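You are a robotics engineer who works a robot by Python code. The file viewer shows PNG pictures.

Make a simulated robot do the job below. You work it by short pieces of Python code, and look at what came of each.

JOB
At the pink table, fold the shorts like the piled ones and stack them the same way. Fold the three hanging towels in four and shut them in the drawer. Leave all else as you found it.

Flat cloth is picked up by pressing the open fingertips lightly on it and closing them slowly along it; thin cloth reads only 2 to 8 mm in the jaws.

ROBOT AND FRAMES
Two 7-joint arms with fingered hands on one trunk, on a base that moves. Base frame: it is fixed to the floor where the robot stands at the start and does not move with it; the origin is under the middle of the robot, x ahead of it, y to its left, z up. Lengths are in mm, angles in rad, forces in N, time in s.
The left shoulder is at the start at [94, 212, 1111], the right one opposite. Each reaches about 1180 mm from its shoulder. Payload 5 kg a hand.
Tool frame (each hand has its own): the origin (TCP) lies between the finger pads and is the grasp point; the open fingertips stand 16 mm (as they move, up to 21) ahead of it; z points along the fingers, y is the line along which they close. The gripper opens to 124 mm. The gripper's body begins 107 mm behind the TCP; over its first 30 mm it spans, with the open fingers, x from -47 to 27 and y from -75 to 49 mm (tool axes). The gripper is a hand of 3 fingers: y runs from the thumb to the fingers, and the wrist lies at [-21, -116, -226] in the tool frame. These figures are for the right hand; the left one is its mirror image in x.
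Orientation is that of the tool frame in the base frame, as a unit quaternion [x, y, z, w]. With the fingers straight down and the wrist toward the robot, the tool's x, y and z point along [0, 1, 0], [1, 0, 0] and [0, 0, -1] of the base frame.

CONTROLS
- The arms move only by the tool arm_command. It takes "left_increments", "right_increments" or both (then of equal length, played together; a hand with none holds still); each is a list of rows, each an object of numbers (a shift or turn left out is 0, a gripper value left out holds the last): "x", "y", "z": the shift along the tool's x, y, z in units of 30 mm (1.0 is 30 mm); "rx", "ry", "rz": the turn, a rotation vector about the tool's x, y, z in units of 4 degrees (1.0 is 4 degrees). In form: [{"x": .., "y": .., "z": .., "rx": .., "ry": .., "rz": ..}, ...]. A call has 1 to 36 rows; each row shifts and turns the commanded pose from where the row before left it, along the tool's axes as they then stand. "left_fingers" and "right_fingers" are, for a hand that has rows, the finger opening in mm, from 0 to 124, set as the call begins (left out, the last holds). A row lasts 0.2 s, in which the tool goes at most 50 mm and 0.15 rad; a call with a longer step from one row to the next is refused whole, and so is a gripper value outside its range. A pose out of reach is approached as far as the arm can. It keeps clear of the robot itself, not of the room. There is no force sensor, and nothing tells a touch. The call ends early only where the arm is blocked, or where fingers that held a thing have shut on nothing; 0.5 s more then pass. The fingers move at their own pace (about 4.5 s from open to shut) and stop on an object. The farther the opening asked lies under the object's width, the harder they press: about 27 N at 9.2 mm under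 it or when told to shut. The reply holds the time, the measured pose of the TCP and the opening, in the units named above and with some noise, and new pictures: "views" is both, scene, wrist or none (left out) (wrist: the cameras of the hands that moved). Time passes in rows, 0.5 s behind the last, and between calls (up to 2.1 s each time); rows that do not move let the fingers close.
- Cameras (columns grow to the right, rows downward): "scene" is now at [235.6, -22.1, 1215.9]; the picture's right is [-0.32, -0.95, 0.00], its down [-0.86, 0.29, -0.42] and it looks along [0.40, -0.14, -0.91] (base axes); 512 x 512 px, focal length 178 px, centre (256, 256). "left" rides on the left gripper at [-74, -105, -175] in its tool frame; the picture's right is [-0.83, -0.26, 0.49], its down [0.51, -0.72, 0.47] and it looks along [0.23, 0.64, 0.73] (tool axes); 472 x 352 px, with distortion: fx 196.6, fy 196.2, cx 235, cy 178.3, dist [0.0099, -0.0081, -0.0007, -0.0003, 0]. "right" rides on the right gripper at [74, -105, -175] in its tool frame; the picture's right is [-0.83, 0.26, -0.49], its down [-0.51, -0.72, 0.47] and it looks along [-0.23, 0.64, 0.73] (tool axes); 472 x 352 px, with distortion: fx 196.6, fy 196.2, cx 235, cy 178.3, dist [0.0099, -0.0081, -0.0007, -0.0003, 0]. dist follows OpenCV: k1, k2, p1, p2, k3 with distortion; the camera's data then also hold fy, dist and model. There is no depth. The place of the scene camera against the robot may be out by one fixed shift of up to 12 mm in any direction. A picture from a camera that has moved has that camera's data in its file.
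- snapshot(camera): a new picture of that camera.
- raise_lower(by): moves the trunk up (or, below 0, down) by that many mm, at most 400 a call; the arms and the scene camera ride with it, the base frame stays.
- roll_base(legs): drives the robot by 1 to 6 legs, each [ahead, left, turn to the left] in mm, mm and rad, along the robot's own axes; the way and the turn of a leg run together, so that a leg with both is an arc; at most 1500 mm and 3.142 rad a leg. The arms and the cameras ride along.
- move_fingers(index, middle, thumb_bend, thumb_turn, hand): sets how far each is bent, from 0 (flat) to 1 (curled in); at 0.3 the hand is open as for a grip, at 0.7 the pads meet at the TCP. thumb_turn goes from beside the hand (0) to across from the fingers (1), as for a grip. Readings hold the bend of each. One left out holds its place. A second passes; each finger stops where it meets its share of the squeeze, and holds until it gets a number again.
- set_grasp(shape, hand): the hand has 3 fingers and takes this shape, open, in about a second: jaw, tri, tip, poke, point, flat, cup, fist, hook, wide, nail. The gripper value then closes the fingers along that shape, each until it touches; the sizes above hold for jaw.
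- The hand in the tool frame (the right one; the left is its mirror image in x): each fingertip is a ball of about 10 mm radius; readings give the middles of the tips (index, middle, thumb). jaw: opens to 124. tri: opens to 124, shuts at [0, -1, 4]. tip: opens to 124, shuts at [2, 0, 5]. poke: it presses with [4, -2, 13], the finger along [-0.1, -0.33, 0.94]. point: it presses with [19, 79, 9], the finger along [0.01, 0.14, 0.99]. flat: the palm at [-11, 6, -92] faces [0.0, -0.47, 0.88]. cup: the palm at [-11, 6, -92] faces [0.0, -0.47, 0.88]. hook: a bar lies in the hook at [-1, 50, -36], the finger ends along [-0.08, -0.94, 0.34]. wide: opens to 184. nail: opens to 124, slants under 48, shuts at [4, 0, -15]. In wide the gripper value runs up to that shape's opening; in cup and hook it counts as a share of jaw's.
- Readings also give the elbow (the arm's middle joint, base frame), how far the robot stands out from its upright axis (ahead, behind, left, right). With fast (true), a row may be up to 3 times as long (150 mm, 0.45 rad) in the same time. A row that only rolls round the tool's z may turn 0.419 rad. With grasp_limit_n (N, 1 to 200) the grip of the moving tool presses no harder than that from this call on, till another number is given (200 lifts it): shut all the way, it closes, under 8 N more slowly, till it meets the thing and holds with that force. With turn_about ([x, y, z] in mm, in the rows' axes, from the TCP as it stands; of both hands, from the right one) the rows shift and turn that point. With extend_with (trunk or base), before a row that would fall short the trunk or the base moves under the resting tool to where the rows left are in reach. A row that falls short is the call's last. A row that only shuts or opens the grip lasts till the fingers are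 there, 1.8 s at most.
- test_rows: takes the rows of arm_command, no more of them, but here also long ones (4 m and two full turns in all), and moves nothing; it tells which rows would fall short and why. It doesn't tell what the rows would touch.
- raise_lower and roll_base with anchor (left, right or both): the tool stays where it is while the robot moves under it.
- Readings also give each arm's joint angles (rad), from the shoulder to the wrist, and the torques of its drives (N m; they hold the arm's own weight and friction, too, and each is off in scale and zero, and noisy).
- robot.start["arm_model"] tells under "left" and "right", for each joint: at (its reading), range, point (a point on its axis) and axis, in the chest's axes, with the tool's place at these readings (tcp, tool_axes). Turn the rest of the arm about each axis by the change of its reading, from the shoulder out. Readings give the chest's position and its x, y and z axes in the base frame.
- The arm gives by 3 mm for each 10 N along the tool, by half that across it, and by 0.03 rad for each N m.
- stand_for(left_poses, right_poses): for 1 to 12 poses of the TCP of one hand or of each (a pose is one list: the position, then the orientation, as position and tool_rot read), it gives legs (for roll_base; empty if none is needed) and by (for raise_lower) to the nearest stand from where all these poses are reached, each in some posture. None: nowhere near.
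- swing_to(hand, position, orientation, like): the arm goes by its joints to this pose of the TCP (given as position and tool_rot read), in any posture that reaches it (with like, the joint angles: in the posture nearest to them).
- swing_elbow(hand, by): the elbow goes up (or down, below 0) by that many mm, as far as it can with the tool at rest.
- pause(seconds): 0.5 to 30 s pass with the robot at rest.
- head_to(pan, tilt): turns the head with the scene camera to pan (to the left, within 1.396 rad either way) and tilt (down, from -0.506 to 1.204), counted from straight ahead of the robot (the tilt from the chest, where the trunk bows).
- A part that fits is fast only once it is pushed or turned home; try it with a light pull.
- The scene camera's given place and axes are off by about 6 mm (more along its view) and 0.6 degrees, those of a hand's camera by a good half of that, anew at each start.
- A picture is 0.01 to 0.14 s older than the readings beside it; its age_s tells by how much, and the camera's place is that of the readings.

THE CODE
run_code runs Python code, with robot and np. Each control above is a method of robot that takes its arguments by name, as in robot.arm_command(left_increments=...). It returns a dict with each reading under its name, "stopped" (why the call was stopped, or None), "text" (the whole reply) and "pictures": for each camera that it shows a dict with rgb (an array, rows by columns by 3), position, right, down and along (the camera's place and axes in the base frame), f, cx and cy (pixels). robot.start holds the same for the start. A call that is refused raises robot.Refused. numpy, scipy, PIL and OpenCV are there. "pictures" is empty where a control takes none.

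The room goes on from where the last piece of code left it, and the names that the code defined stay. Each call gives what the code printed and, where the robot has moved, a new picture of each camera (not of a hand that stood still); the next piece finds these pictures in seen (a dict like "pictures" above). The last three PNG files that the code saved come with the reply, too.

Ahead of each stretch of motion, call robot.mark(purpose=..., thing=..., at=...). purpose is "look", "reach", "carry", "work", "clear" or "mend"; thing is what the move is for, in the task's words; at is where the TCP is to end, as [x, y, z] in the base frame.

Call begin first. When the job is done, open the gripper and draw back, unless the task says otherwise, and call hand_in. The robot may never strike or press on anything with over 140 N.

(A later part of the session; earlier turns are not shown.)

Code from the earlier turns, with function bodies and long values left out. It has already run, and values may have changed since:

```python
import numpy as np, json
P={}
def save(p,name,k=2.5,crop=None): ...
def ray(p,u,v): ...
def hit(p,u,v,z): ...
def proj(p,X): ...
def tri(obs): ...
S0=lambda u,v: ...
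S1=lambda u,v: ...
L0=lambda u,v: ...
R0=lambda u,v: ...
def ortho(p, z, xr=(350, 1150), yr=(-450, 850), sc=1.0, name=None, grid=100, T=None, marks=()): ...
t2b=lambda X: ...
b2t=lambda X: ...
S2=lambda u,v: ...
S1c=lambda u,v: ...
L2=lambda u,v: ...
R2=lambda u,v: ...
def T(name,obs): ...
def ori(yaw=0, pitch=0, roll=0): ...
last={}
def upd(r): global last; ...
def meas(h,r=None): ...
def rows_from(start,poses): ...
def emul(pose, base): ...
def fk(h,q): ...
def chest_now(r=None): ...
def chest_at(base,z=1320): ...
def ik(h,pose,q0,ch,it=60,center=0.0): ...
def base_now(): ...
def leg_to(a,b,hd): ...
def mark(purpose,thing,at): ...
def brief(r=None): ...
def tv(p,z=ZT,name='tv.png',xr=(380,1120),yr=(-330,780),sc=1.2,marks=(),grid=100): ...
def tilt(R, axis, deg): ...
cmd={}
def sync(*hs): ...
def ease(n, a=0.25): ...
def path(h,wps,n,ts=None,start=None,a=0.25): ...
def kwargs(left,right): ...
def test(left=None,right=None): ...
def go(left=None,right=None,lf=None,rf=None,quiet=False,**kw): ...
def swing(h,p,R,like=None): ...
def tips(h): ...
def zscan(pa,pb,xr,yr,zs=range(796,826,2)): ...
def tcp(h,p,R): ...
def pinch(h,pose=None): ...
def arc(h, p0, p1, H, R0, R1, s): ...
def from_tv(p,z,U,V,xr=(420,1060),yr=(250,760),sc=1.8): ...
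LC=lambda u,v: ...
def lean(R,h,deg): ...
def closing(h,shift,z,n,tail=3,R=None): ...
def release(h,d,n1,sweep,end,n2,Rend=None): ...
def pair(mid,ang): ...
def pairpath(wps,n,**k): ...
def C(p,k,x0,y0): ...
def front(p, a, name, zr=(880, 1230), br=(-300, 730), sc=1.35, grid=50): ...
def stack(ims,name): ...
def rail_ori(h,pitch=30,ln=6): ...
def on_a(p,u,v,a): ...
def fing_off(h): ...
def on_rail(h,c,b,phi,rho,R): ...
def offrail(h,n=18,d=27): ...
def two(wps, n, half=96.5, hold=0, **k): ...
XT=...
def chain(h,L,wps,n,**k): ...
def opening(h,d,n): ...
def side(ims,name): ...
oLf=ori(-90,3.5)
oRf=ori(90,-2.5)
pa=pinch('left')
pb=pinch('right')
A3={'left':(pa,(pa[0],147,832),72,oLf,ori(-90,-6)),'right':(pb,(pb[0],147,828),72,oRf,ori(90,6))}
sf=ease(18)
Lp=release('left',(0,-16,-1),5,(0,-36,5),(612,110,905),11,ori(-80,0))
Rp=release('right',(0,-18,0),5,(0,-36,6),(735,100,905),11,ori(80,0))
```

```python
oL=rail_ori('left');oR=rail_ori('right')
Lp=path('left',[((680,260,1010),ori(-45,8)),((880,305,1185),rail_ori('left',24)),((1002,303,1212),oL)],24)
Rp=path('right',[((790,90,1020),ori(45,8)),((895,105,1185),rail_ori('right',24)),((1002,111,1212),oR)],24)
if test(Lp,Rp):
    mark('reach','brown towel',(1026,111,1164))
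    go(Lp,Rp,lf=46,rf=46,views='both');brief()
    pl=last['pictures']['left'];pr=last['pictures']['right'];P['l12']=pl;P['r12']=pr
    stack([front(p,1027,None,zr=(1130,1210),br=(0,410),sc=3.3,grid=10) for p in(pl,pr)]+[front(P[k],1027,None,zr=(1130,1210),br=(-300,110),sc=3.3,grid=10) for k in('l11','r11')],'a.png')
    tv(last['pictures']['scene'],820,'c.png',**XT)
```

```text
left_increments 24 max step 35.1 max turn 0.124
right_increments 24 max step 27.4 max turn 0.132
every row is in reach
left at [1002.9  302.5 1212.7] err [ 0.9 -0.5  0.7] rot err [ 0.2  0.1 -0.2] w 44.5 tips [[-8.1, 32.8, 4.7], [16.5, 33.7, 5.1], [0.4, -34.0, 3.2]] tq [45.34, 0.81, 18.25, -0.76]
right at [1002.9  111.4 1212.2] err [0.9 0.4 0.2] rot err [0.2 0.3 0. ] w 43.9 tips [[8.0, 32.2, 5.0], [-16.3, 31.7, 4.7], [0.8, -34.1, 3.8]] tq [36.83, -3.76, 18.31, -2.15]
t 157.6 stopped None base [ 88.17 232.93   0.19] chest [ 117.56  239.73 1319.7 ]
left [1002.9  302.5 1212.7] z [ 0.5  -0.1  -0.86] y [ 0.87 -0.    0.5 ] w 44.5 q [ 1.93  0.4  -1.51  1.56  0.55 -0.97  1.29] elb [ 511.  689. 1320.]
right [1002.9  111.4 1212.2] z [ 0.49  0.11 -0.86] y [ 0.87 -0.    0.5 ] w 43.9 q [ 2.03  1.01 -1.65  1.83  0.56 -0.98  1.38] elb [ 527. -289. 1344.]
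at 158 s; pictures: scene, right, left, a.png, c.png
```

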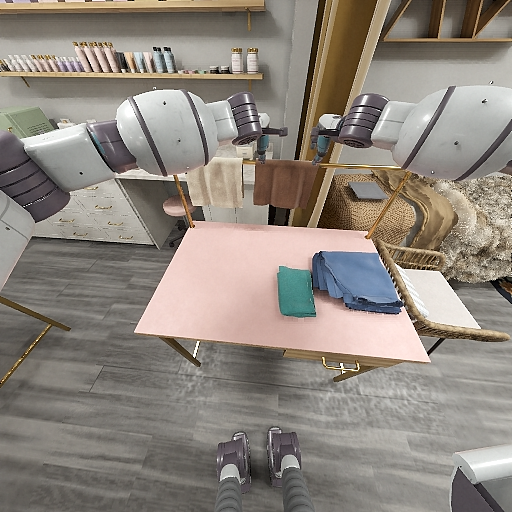

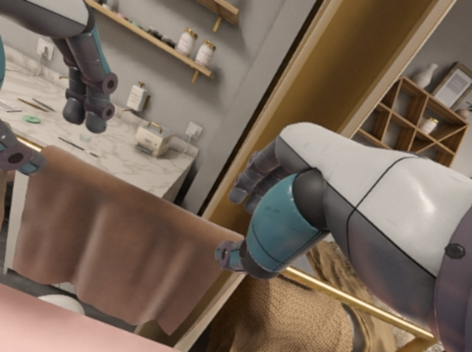

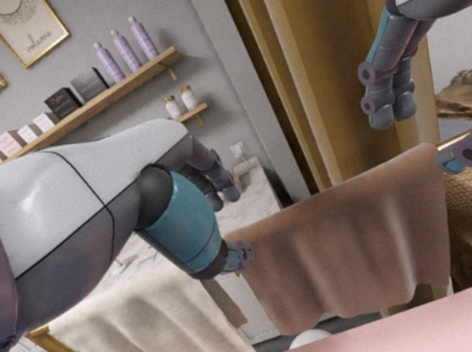

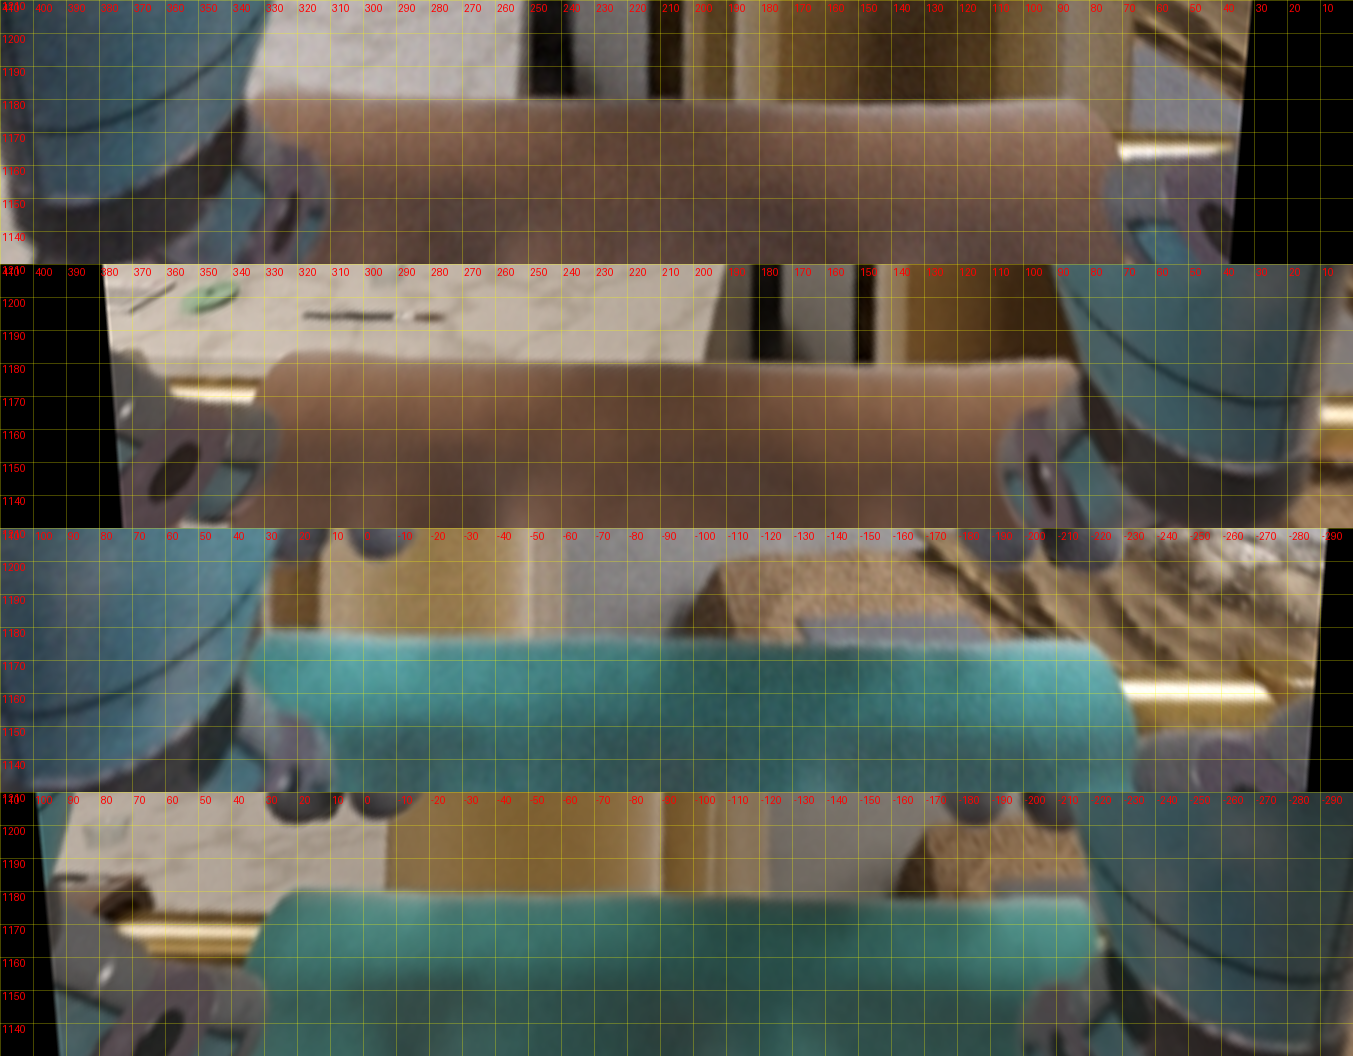

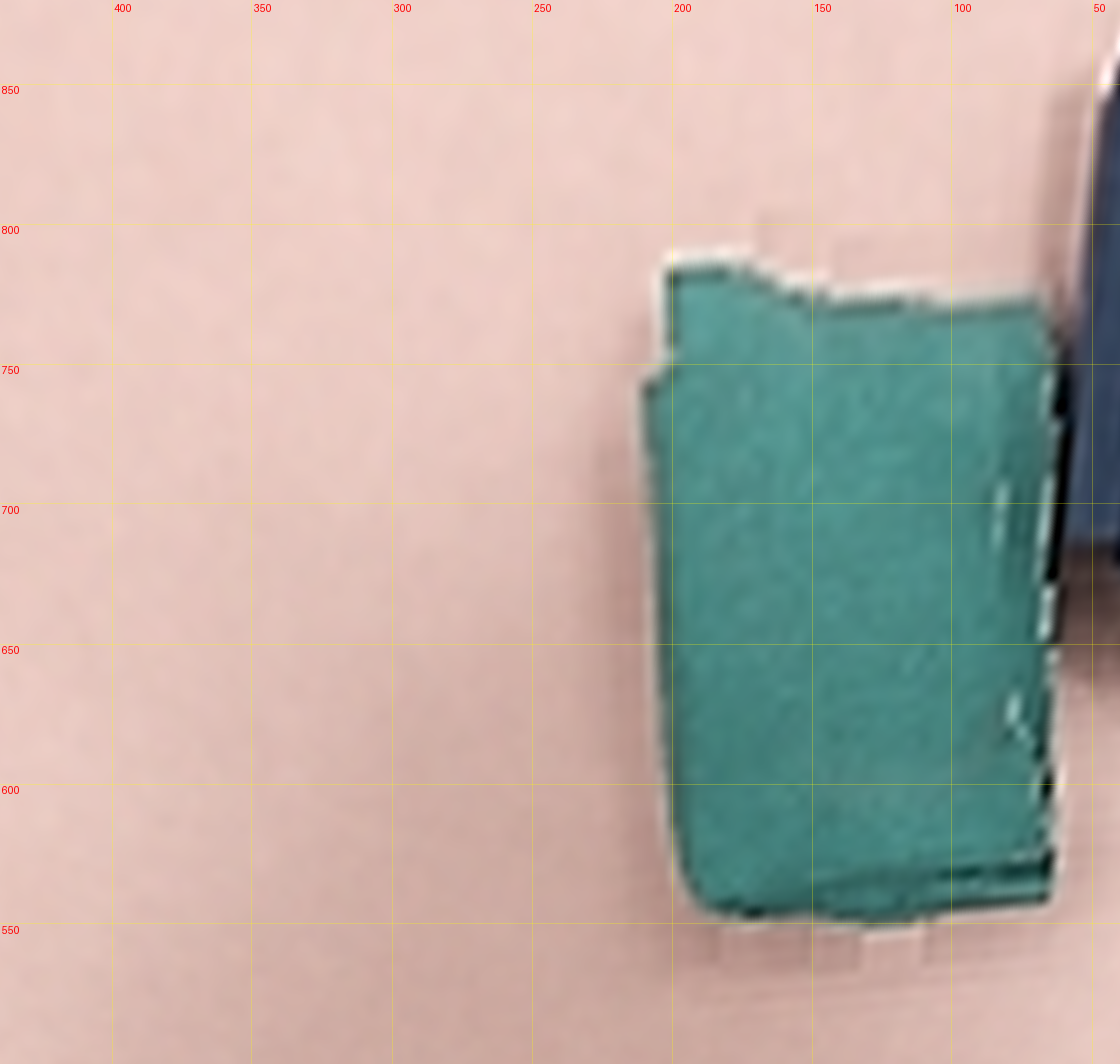

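```python
import inspect
save(seen['scene'],'s.png',2)
save(seen['left'],'l.png',2)
save(seen['right'],'r.png',2)
print(last['text'])
```

```text
t: 157.6
left_position: [1026.9, 206.8, 1212.7]
left_tool_rot: [0.724, 0.638, 0.137, 0.224]
left_width: 44.5
left_shape: jaw
left_bend: [0.55, 0.55, 0.56, 1.0]
left_fingertips: [[-8.1, 32.8, 4.7], [16.5, 33.7, 5.1], [0.4, -34.0, 3.2]]
left_joint angles: [1.925, 0.403, -1.515, 1.562, 0.552, -0.972, 1.286]
left_joint torques: [45.34, 0.81, 18.25, -0.76, -1.17, 0.93, -0.08]
left_elbow: [574.0, 638.1, 1320.0]
right_position: [1008.9, 16.5, 1212.2]
right_tool_rot: [0.705, 0.659, 0.211, 0.154]
right_width: 43.9
right_shape: jaw
right_bend: [0.55, 0.55, 0.57, 1.0]
right_fingertips: [[8.0, 32.2, 5.0], [-16.3, 31.7, 4.7], [0.8, -34.1, 3.8]]
right_joint angles: [2.033, 1.009, -1.653, 1.833, 0.56, -0.981, 1.381]
right_joint torques: [36.83, -3.76, 18.31, -2.15, -1.31, 0.27, -0.15]
right_elbow: [497.9, -337.8, 1343.8]
left joints allow a turn about the tool's z of: [0.698, -2.443]
right joints allow a turn about the tool's z of: [2.094, -0.698]
trunk travel left (down, up): [-500.0, 63.0]
robot x, y, heading: [109.7, 223.6, 0.099]
stands out: [970.0, 260.0, 450.0, 680.0]
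chest position: [139.6, 227.6, 1319.7]
chest axes: [[0.9377, 0.0911, -0.3352], [-0.0967, 0.9953, 0.0], [0.3336, 0.0324, 0.9422]]
head pan, tilt: [-0.099, 0.848]
at 158 s; pictures: s.png, l.png, r.png
```

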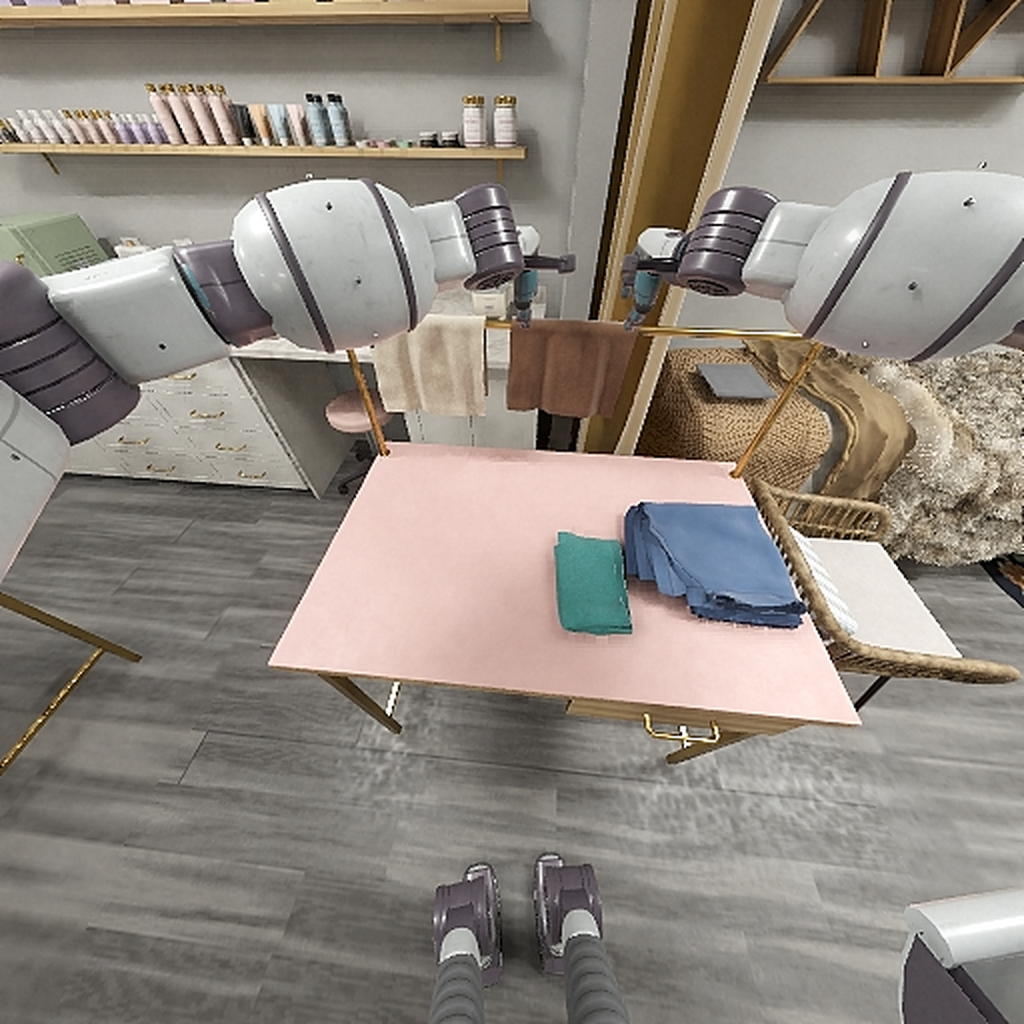

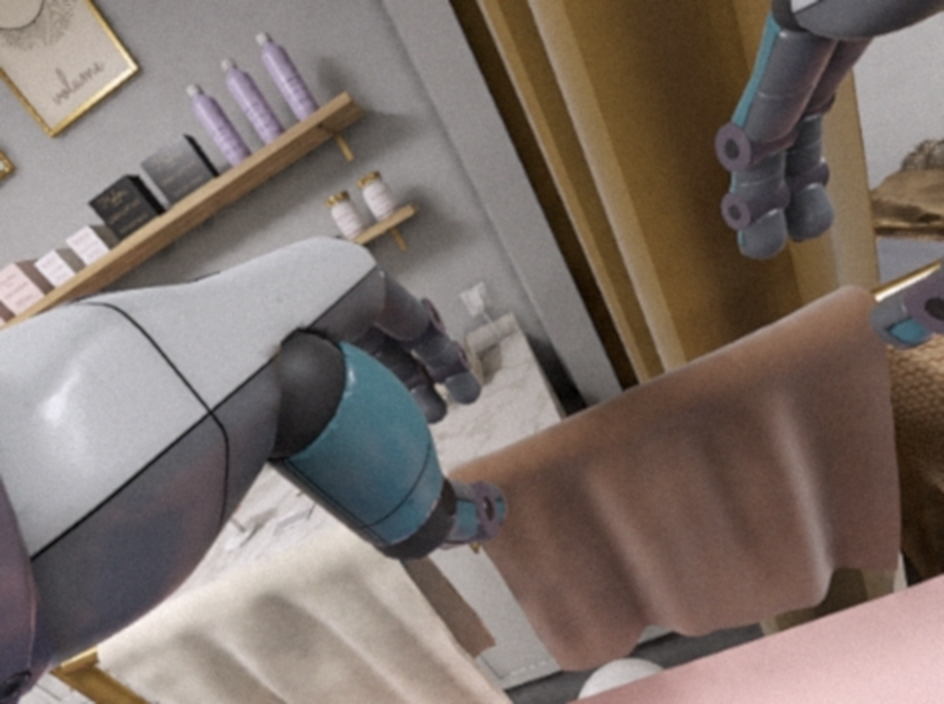

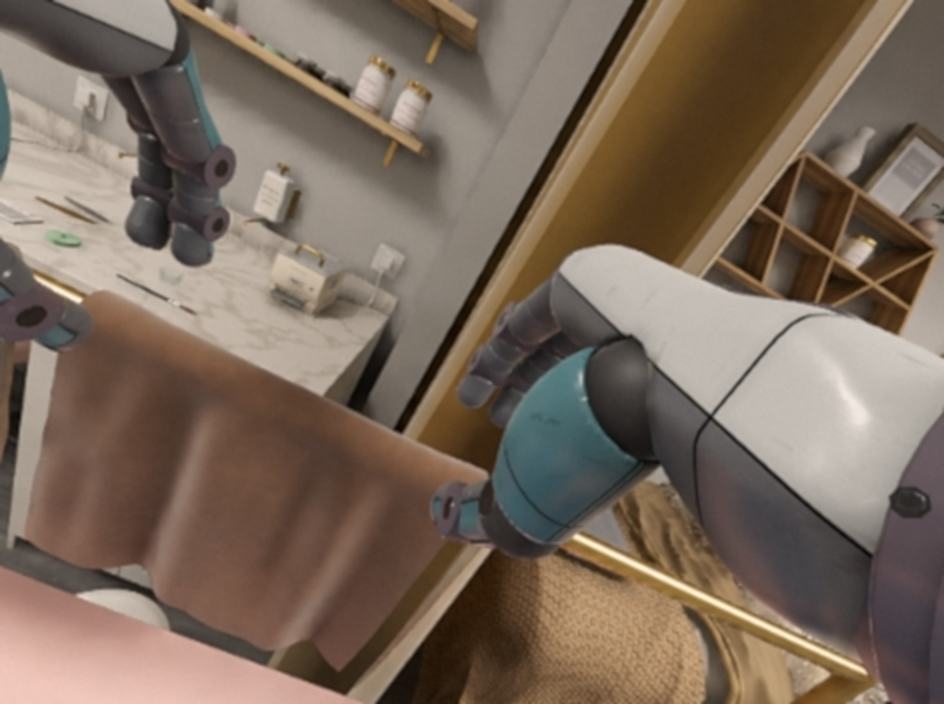

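```python
oL=rail_ori('left');oR=rail_ori('right')
mark('reach','brown towel',(1026.5,207,1166))
L=path('left',[((1026.5,303,1166.5),oL)],6);Rr=path('right',[((1026.5,111,1165.5),oR)],6)
go(L,Rr)
r=go([cmd['left']]*8,[cmd['right']]*8,lf=0,rf=0,grasp_limit_n=8,views='both')
save(r['pictures']['left'],'l.png',2);save(r['pictures']['right'],'r.png',2)
```

```text
left at [1027.5  302.2 1167.4] err [ 1.  -0.8  0.9] rot err [ 0.2  0.1 -0.2] w 44.5 tips [[-8.1, 32.8, 4.7], [16.5, 33.7, 5.1], [0.4, -34.0, 3.2]] tq [45.07, 0.96, 18.15, 0.28]
right at [1027.5  110.6 1166.2] err [ 1.  -0.4  0.7] rot err [0.2 0.3 0. ] w 43.9 tips [[8.0, 32.2, 5.0], [-16.3, 31.7, 4.7], [0.8, -34.1, 3.8]] tq [37.81, -1.67, 17.97, -1.27]
left at [1028.1  302.7 1168.4] err [ 1.6 -0.3  1.9] rot err [ 0.1  0.1 -0. ] w 13.9 tips [[-9.0, 17.9, 6.3], [15.1, 18.4, 6.6], [0.0, -21.7, 3.4]] tq [44.28, 0.97, 16.56, 1.4]
right at [1027.2  110.7 1168. ] err [ 0.7 -0.3  2.5] rot err [ 0.2  0.  -0.1] w 15.0 tips [[8.8, 19.6, 5.9], [-14.8, 19.5, 5.5], [0.6, -19.0, 3.7]] tq [34.65, -4.08, 15.73, -0.71]
at 163 s; pictures: scene, right, left, l.png, r.png
```

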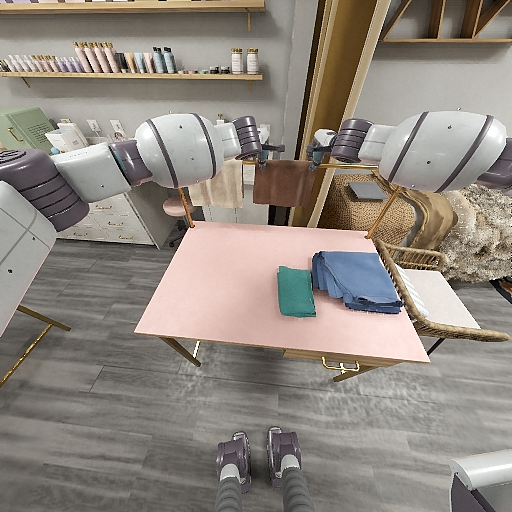

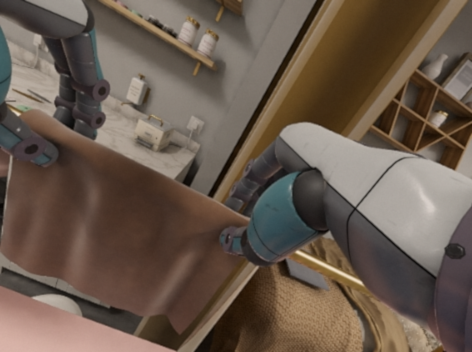

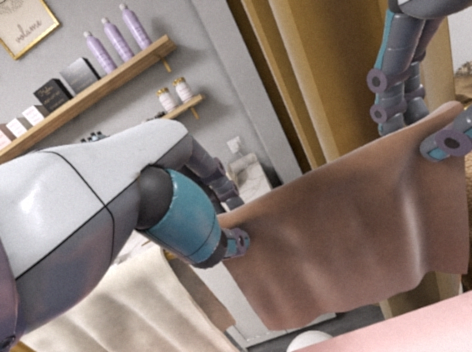

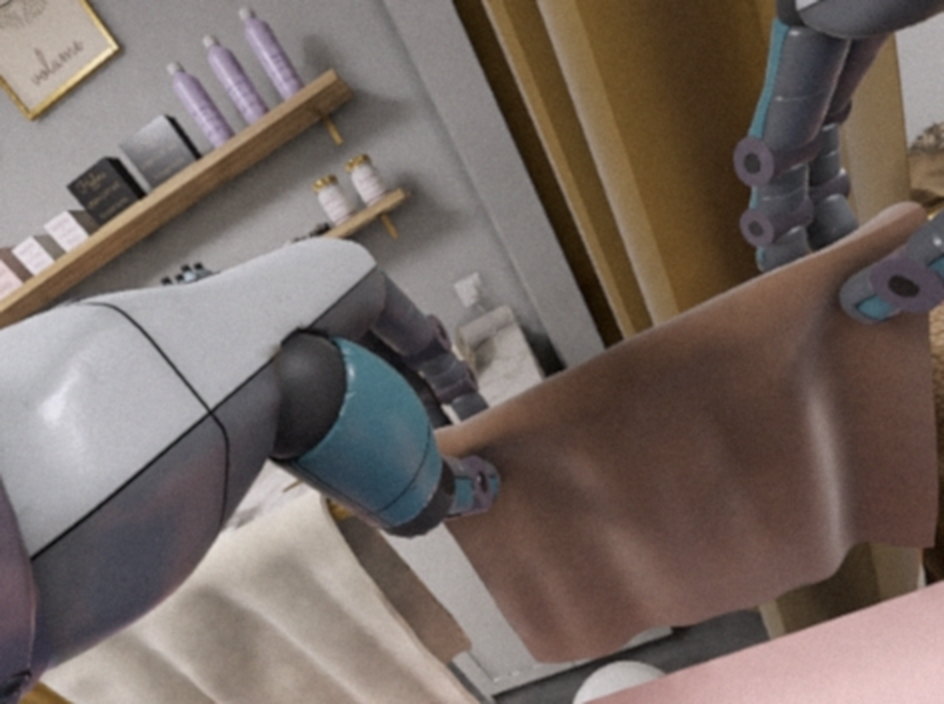

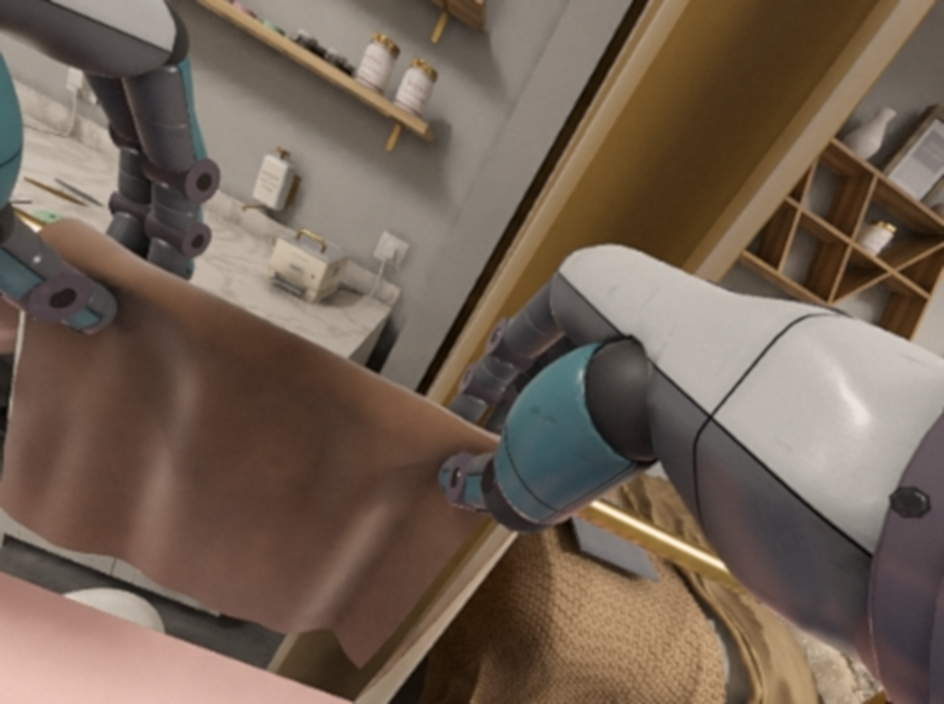

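```python
mark('carry','brown towel',(1013,207,1189))
try:
    r=go(offrail('left'),offrail('right'),lf=0,rf=0,views='both')
except RuntimeError as e:
    r=last
print(r['stopped'])
```

```text
left at [1013.9  302.4 1190.6] err [ 0.9 -0.6  0.7] rot err [ 0.2  0.1 -0.1] w 5.1 tips [[-7.9, 9.7, 4.7], [16.7, 10.1, 5.3], [-0.4, -13.7, 3.4]] tq [45.83, 1.22, 18.91, -0.06]
right at [1013.7  110.8 1189.9] err [ 0.7 -0.2  1. ] rot err [0.2 0.1 0.2] w 12.6 tips [[9.4, 12.5, 4.5], [-15.2, 16.0, 3.9], [1.8, -12.0, 1.7]] tq [37.03, -3.98, 18.7, -1.7]
None
at 167 s; pictures: scene, right, left
```

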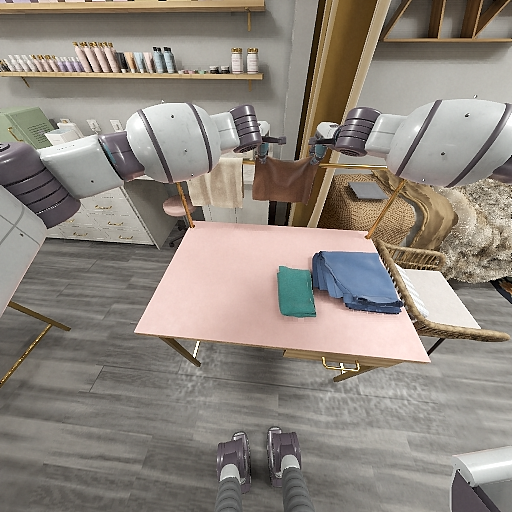

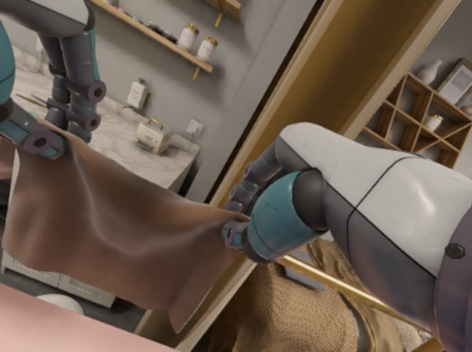

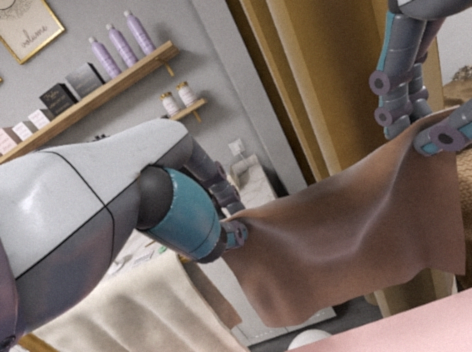

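```python
bm=207;bl=380
L,Rr=two([((965,bm+3,1275),30),((880,bm+12,1335),28),((800,bm+95,1250),25),((800,bl,1080),25)],32,hold=2)
test(L,Rr)
sv=dict(cmd)
cmd['left']=L[-1];cmd['right']=Rr[-1]
L2,R2=two([((785,bl,1003),25),((690,bl,897),20),((592,bl,831),14)],20)
cmd.update(sv)
```

```text
left_increments 34 max step 26.2 max turn 0.011
right_increments 34 max step 26.2 max turn 0.011
every row is in reach
(pose, base)
at 167 s; pictures: scene
```

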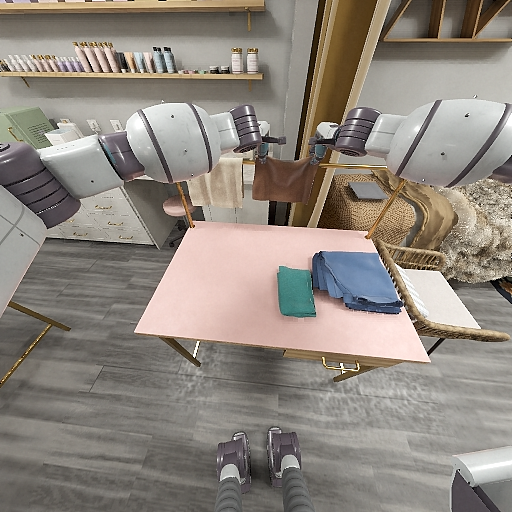

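```python
e=bl+135
FL=[((572,bl+96,865),ori(-10,5)),((600,e-17,862),ori(-90,3.5)),((600,e-17,819),ori(-90,3.5)),((600,bl,900),ori(-90,0)),((600,bl-85,832),ori(-90,-6))]
FR=[((590,bl-96,865),ori(10,5)),((725,e-60,875),ori(80,0)),((725,e-17,815),ori(90,-2.5)),((725,bl,900),ori(90,0)),((725,bl-85,832),ori(90,6))]
f=lambda W:[(np.array(p,float),R) for p,R in W]
test(L[3::4]+[L[-1]]+L2[3::4]+f(FL),Rr[3::4]+[Rr[-1]]+R2[3::4]+f(FR))
```

```text
left_increments 19 max step 143.1 max turn 1.396
right_increments 19 max step 218.1 max turn 1.224
every row is in reach
at 167 s; pictures: scene
```

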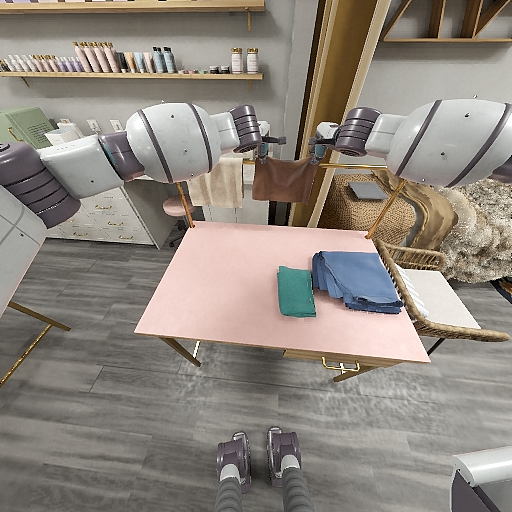

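```python
mark('carry','brown towel',(800,bl,1080))
r=go(L,Rr,lf=0,rf=0,grasp_limit_n=200,views='both')
save(r['pictures']['scene'],'s.png',3,(130,130,400,400))
save(r['pictures']['left'],'l.png',2);save(r['pictures']['right'],'r.png',2)
```

```text
left at [ 800.5  476.2 1080.9] err [ 0.5 -0.3  0.9] rot err [-0.1  0.2  0.1] w 0.0 tips [[-13.2, 3.6, 5.0], [17.0, 8.9, 5.8], [1.7, -10.5, 3.1]] tq [32.17, 3.68, 17.67, 1.37]
right at [ 799.5  281.7 1080.1] err [-0.5 -1.8  0.1] rot err [-0.3 -0.   0.2] w 7.5 tips [[11.1, 11.2, 4.5], [-14.5, 12.6, 2.7], [0.5, -9.9, 2.0]] tq [34.72, -1.07, 15.97, 0.24]
at 175 s; pictures: scene, right, left, s.png, l.png, r.png
```

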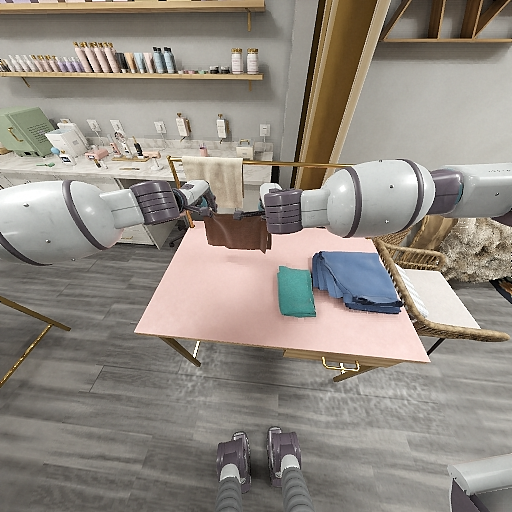

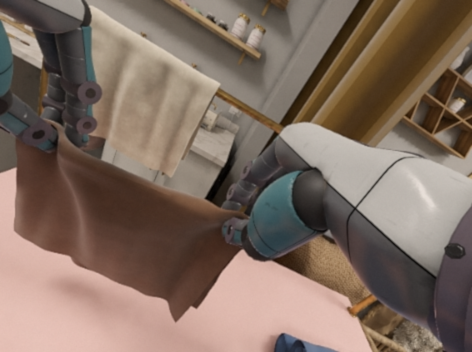

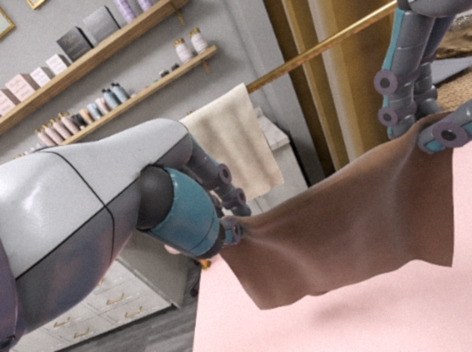

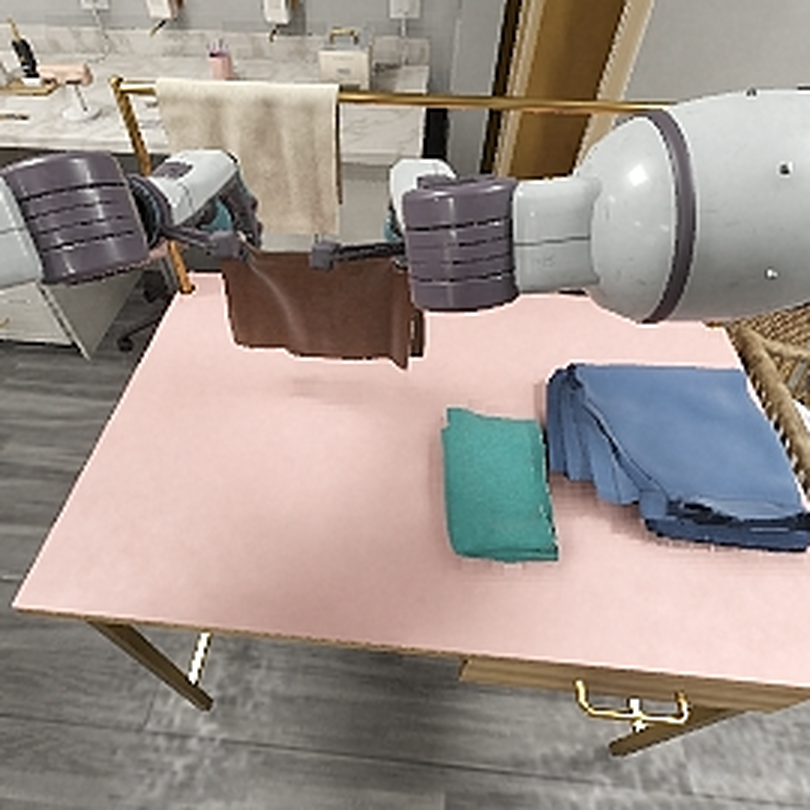

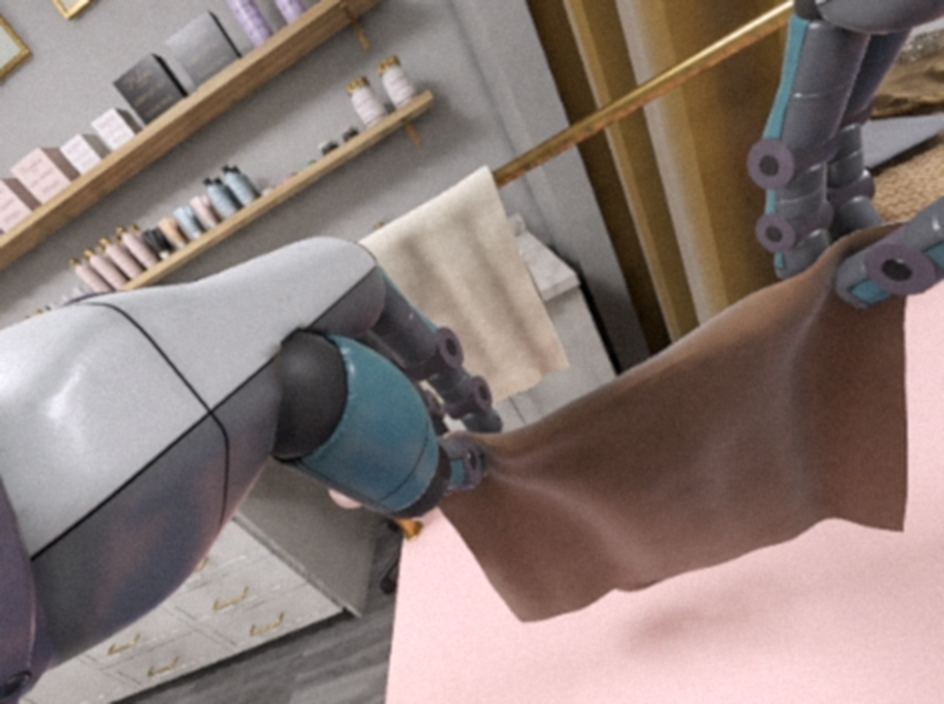

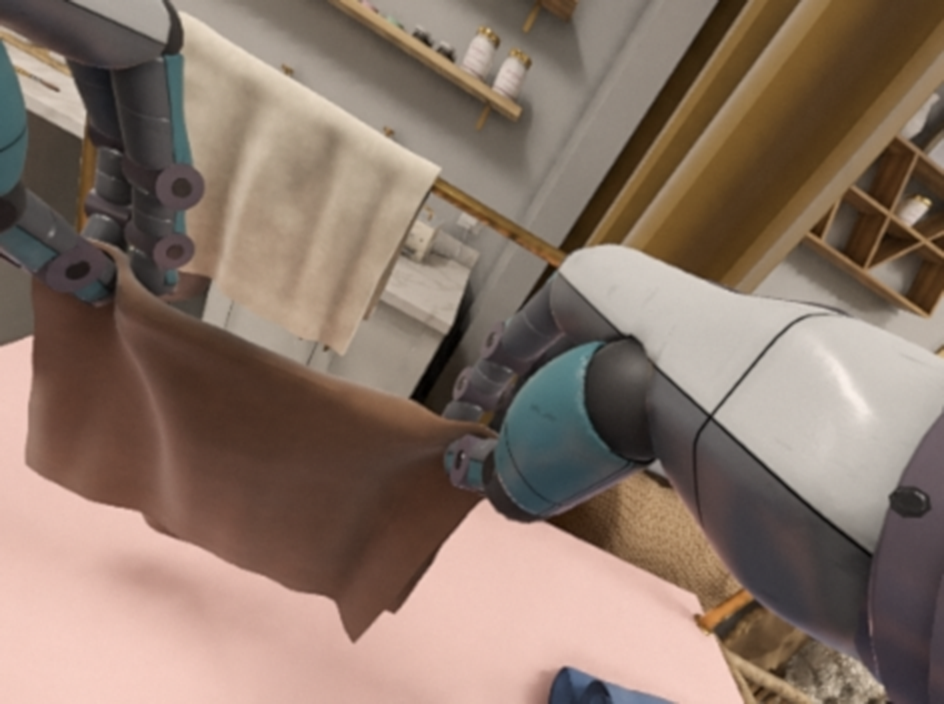

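```python
P['l13']=r['pictures']['left'];P['r13']=r['pictures']['right']
mark('work','brown towel',(592,bl,831))
L2,R2=two([((785,bl,1003),25),((690,bl,897),20),((592,bl,831),14)],20)
r=go(L2,R2,views='both')
tv(r['pictures']['left'],808,'tl.png',(480,900),(180,620),2.0,grid=50)
tv(r['pictures']['right'],808,'tr.png',(480,900),(180,620),2.0,grid=50)
tv(r['pictures']['scene'],808,'ts.png',(480,900),(180,620),2.0,grid=50)
```

```text
left at [592.5 475.4 832.6] err [ 0.5 -1.1  1.6] rot err [ 0.  -0.2  0.3] w 0.0 tips [[-13.2, 3.6, 5.0], [17.0, 8.9, 5.8], [1.7, -10.5, 3.1]] tq [20.95, 10.48, 14.07, 8.53]
right at [592.  280.1 831.1] err [-0.  -3.4  0.1] rot err [-0.2 -0.2  0.1] w 7.1 tips [[11.1, 11.2, 4.5], [-14.7, 12.0, 3.4], [0.5, -9.9, 2.0]] tq [29.35, 1.03, 10.55, 7.75]
at 179 s; pictures: scene, right, left, tl.png, tr.png, ts.png
```

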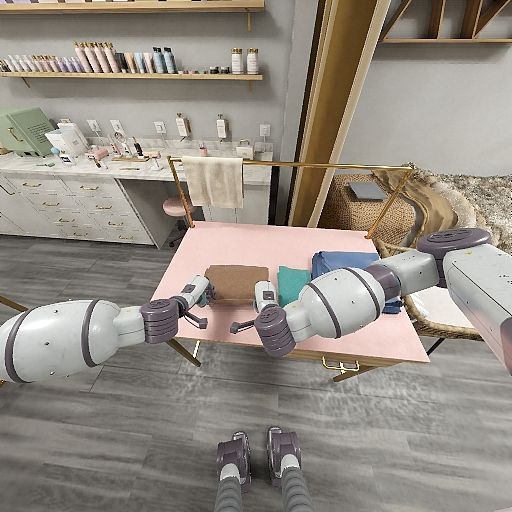

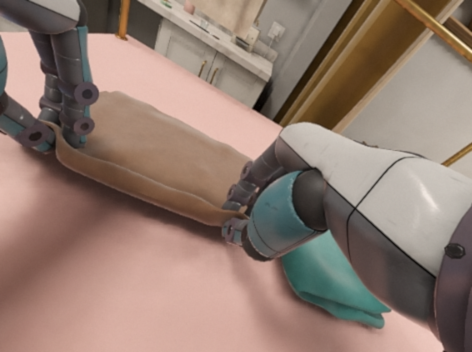

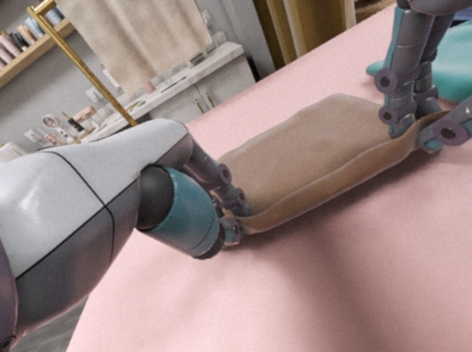

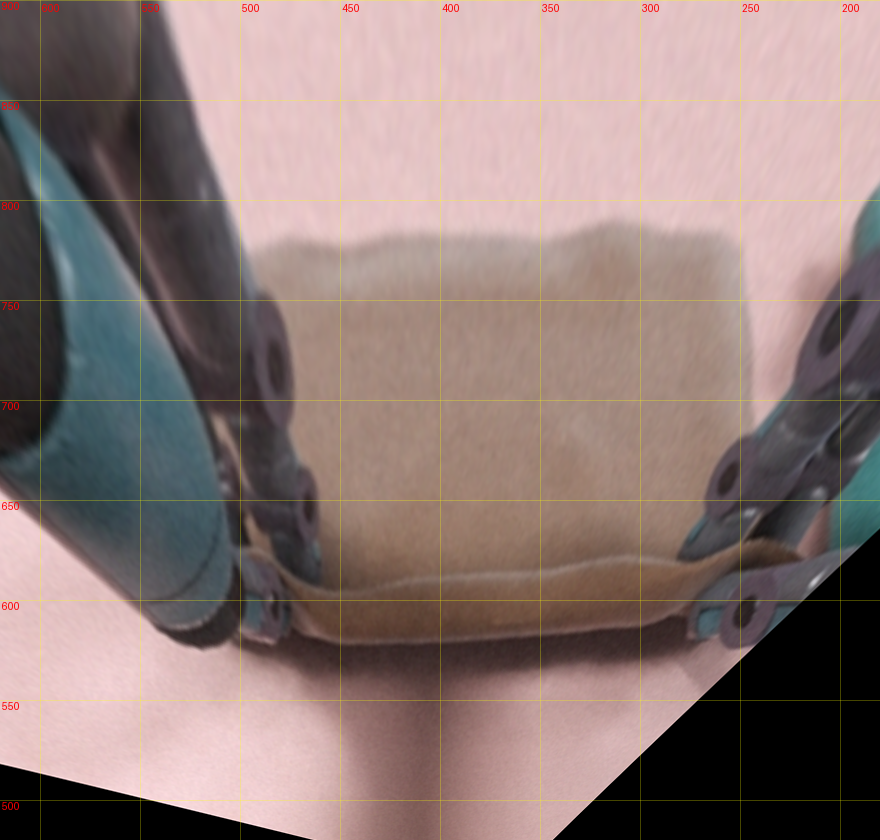

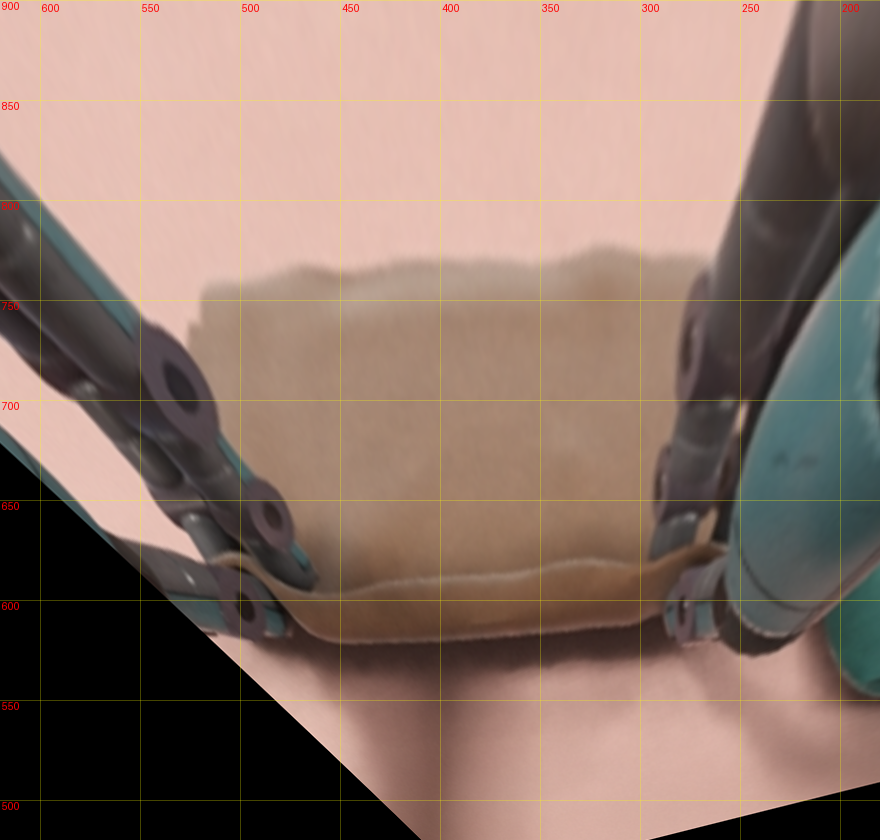

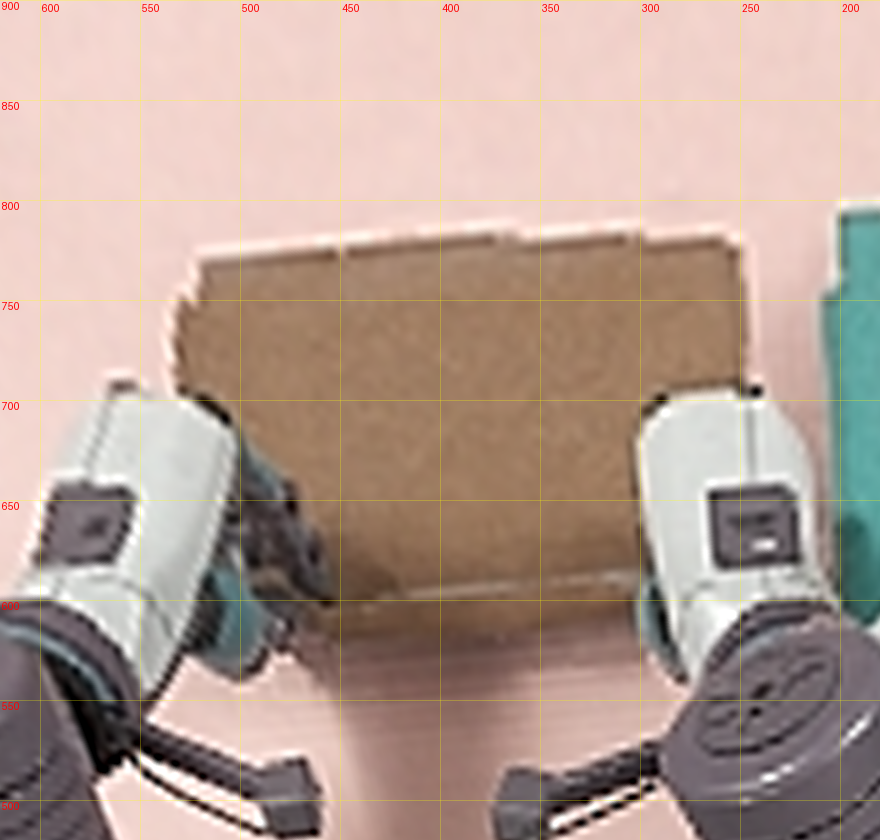

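```python
e=521
A=chain('left',opening('left',(-16,0,3),6),[((572,477,865),ori(0,5,-4)),((585,495,872),ori(-45,4,-2)),((602,e-17,862),ori(-90,3.5))],26,ts=[0,0.24,0.62,1],a=0.15)
B=chain('right',opening('right',(-16,0,3),6),[((574,284,865),ori(0,5,4)),((690,370,885),ori(45,2,2)),((728,e-17,862),ori(90,-2.5))],26,ts=[0,0.24,0.62,1],a=0.15)
if test(A,B):
    mark('reach','brown towel',(665,e-17,862))
    r=go(A,B,lf=40,rf=40,views='both')
    tv(r['pictures']['left'],808,'tl.png',(480,900),(180,620),2.0,grid=50)
    tv(r['pictures']['right'],808,'tr.png',(480,900),(180,620),2.0,grid=50)
    tv(r['pictures']['scene'],808,'ts.png',(480,900),(180,620),2.0,grid=50)
```

```text
left_increments 32 max step 6.6 max turn 0.122
right_increments 32 max step 22.9 max turn 0.122
every row is in reach
left at [602.3 503.5 863. ] err [ 0.3 -0.5  1. ] rot err [ 0.2 -0.   0.1] w 41.8 tips [[-8.9, 30.4, 5.1], [14.8, 29.1, 4.8], [-0.2, -30.7, 2.9]] tq [30.23, 3.76, 16.4, 2.6]
right at [726.2 501.5 861.9] err [-1.8 -2.5 -0.1] rot err [-0.   0.2  0.4] w 40.8 tips [[7.8, 30.6, 5.4], [-15.3, 29.7, 5.1], [-0.8, -31.0, 4.1]] tq [44.95, -1.28, 16.08, -1.07]
at 186 s; pictures: scene, right, left, tl.png, tr.png, ts.png
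```

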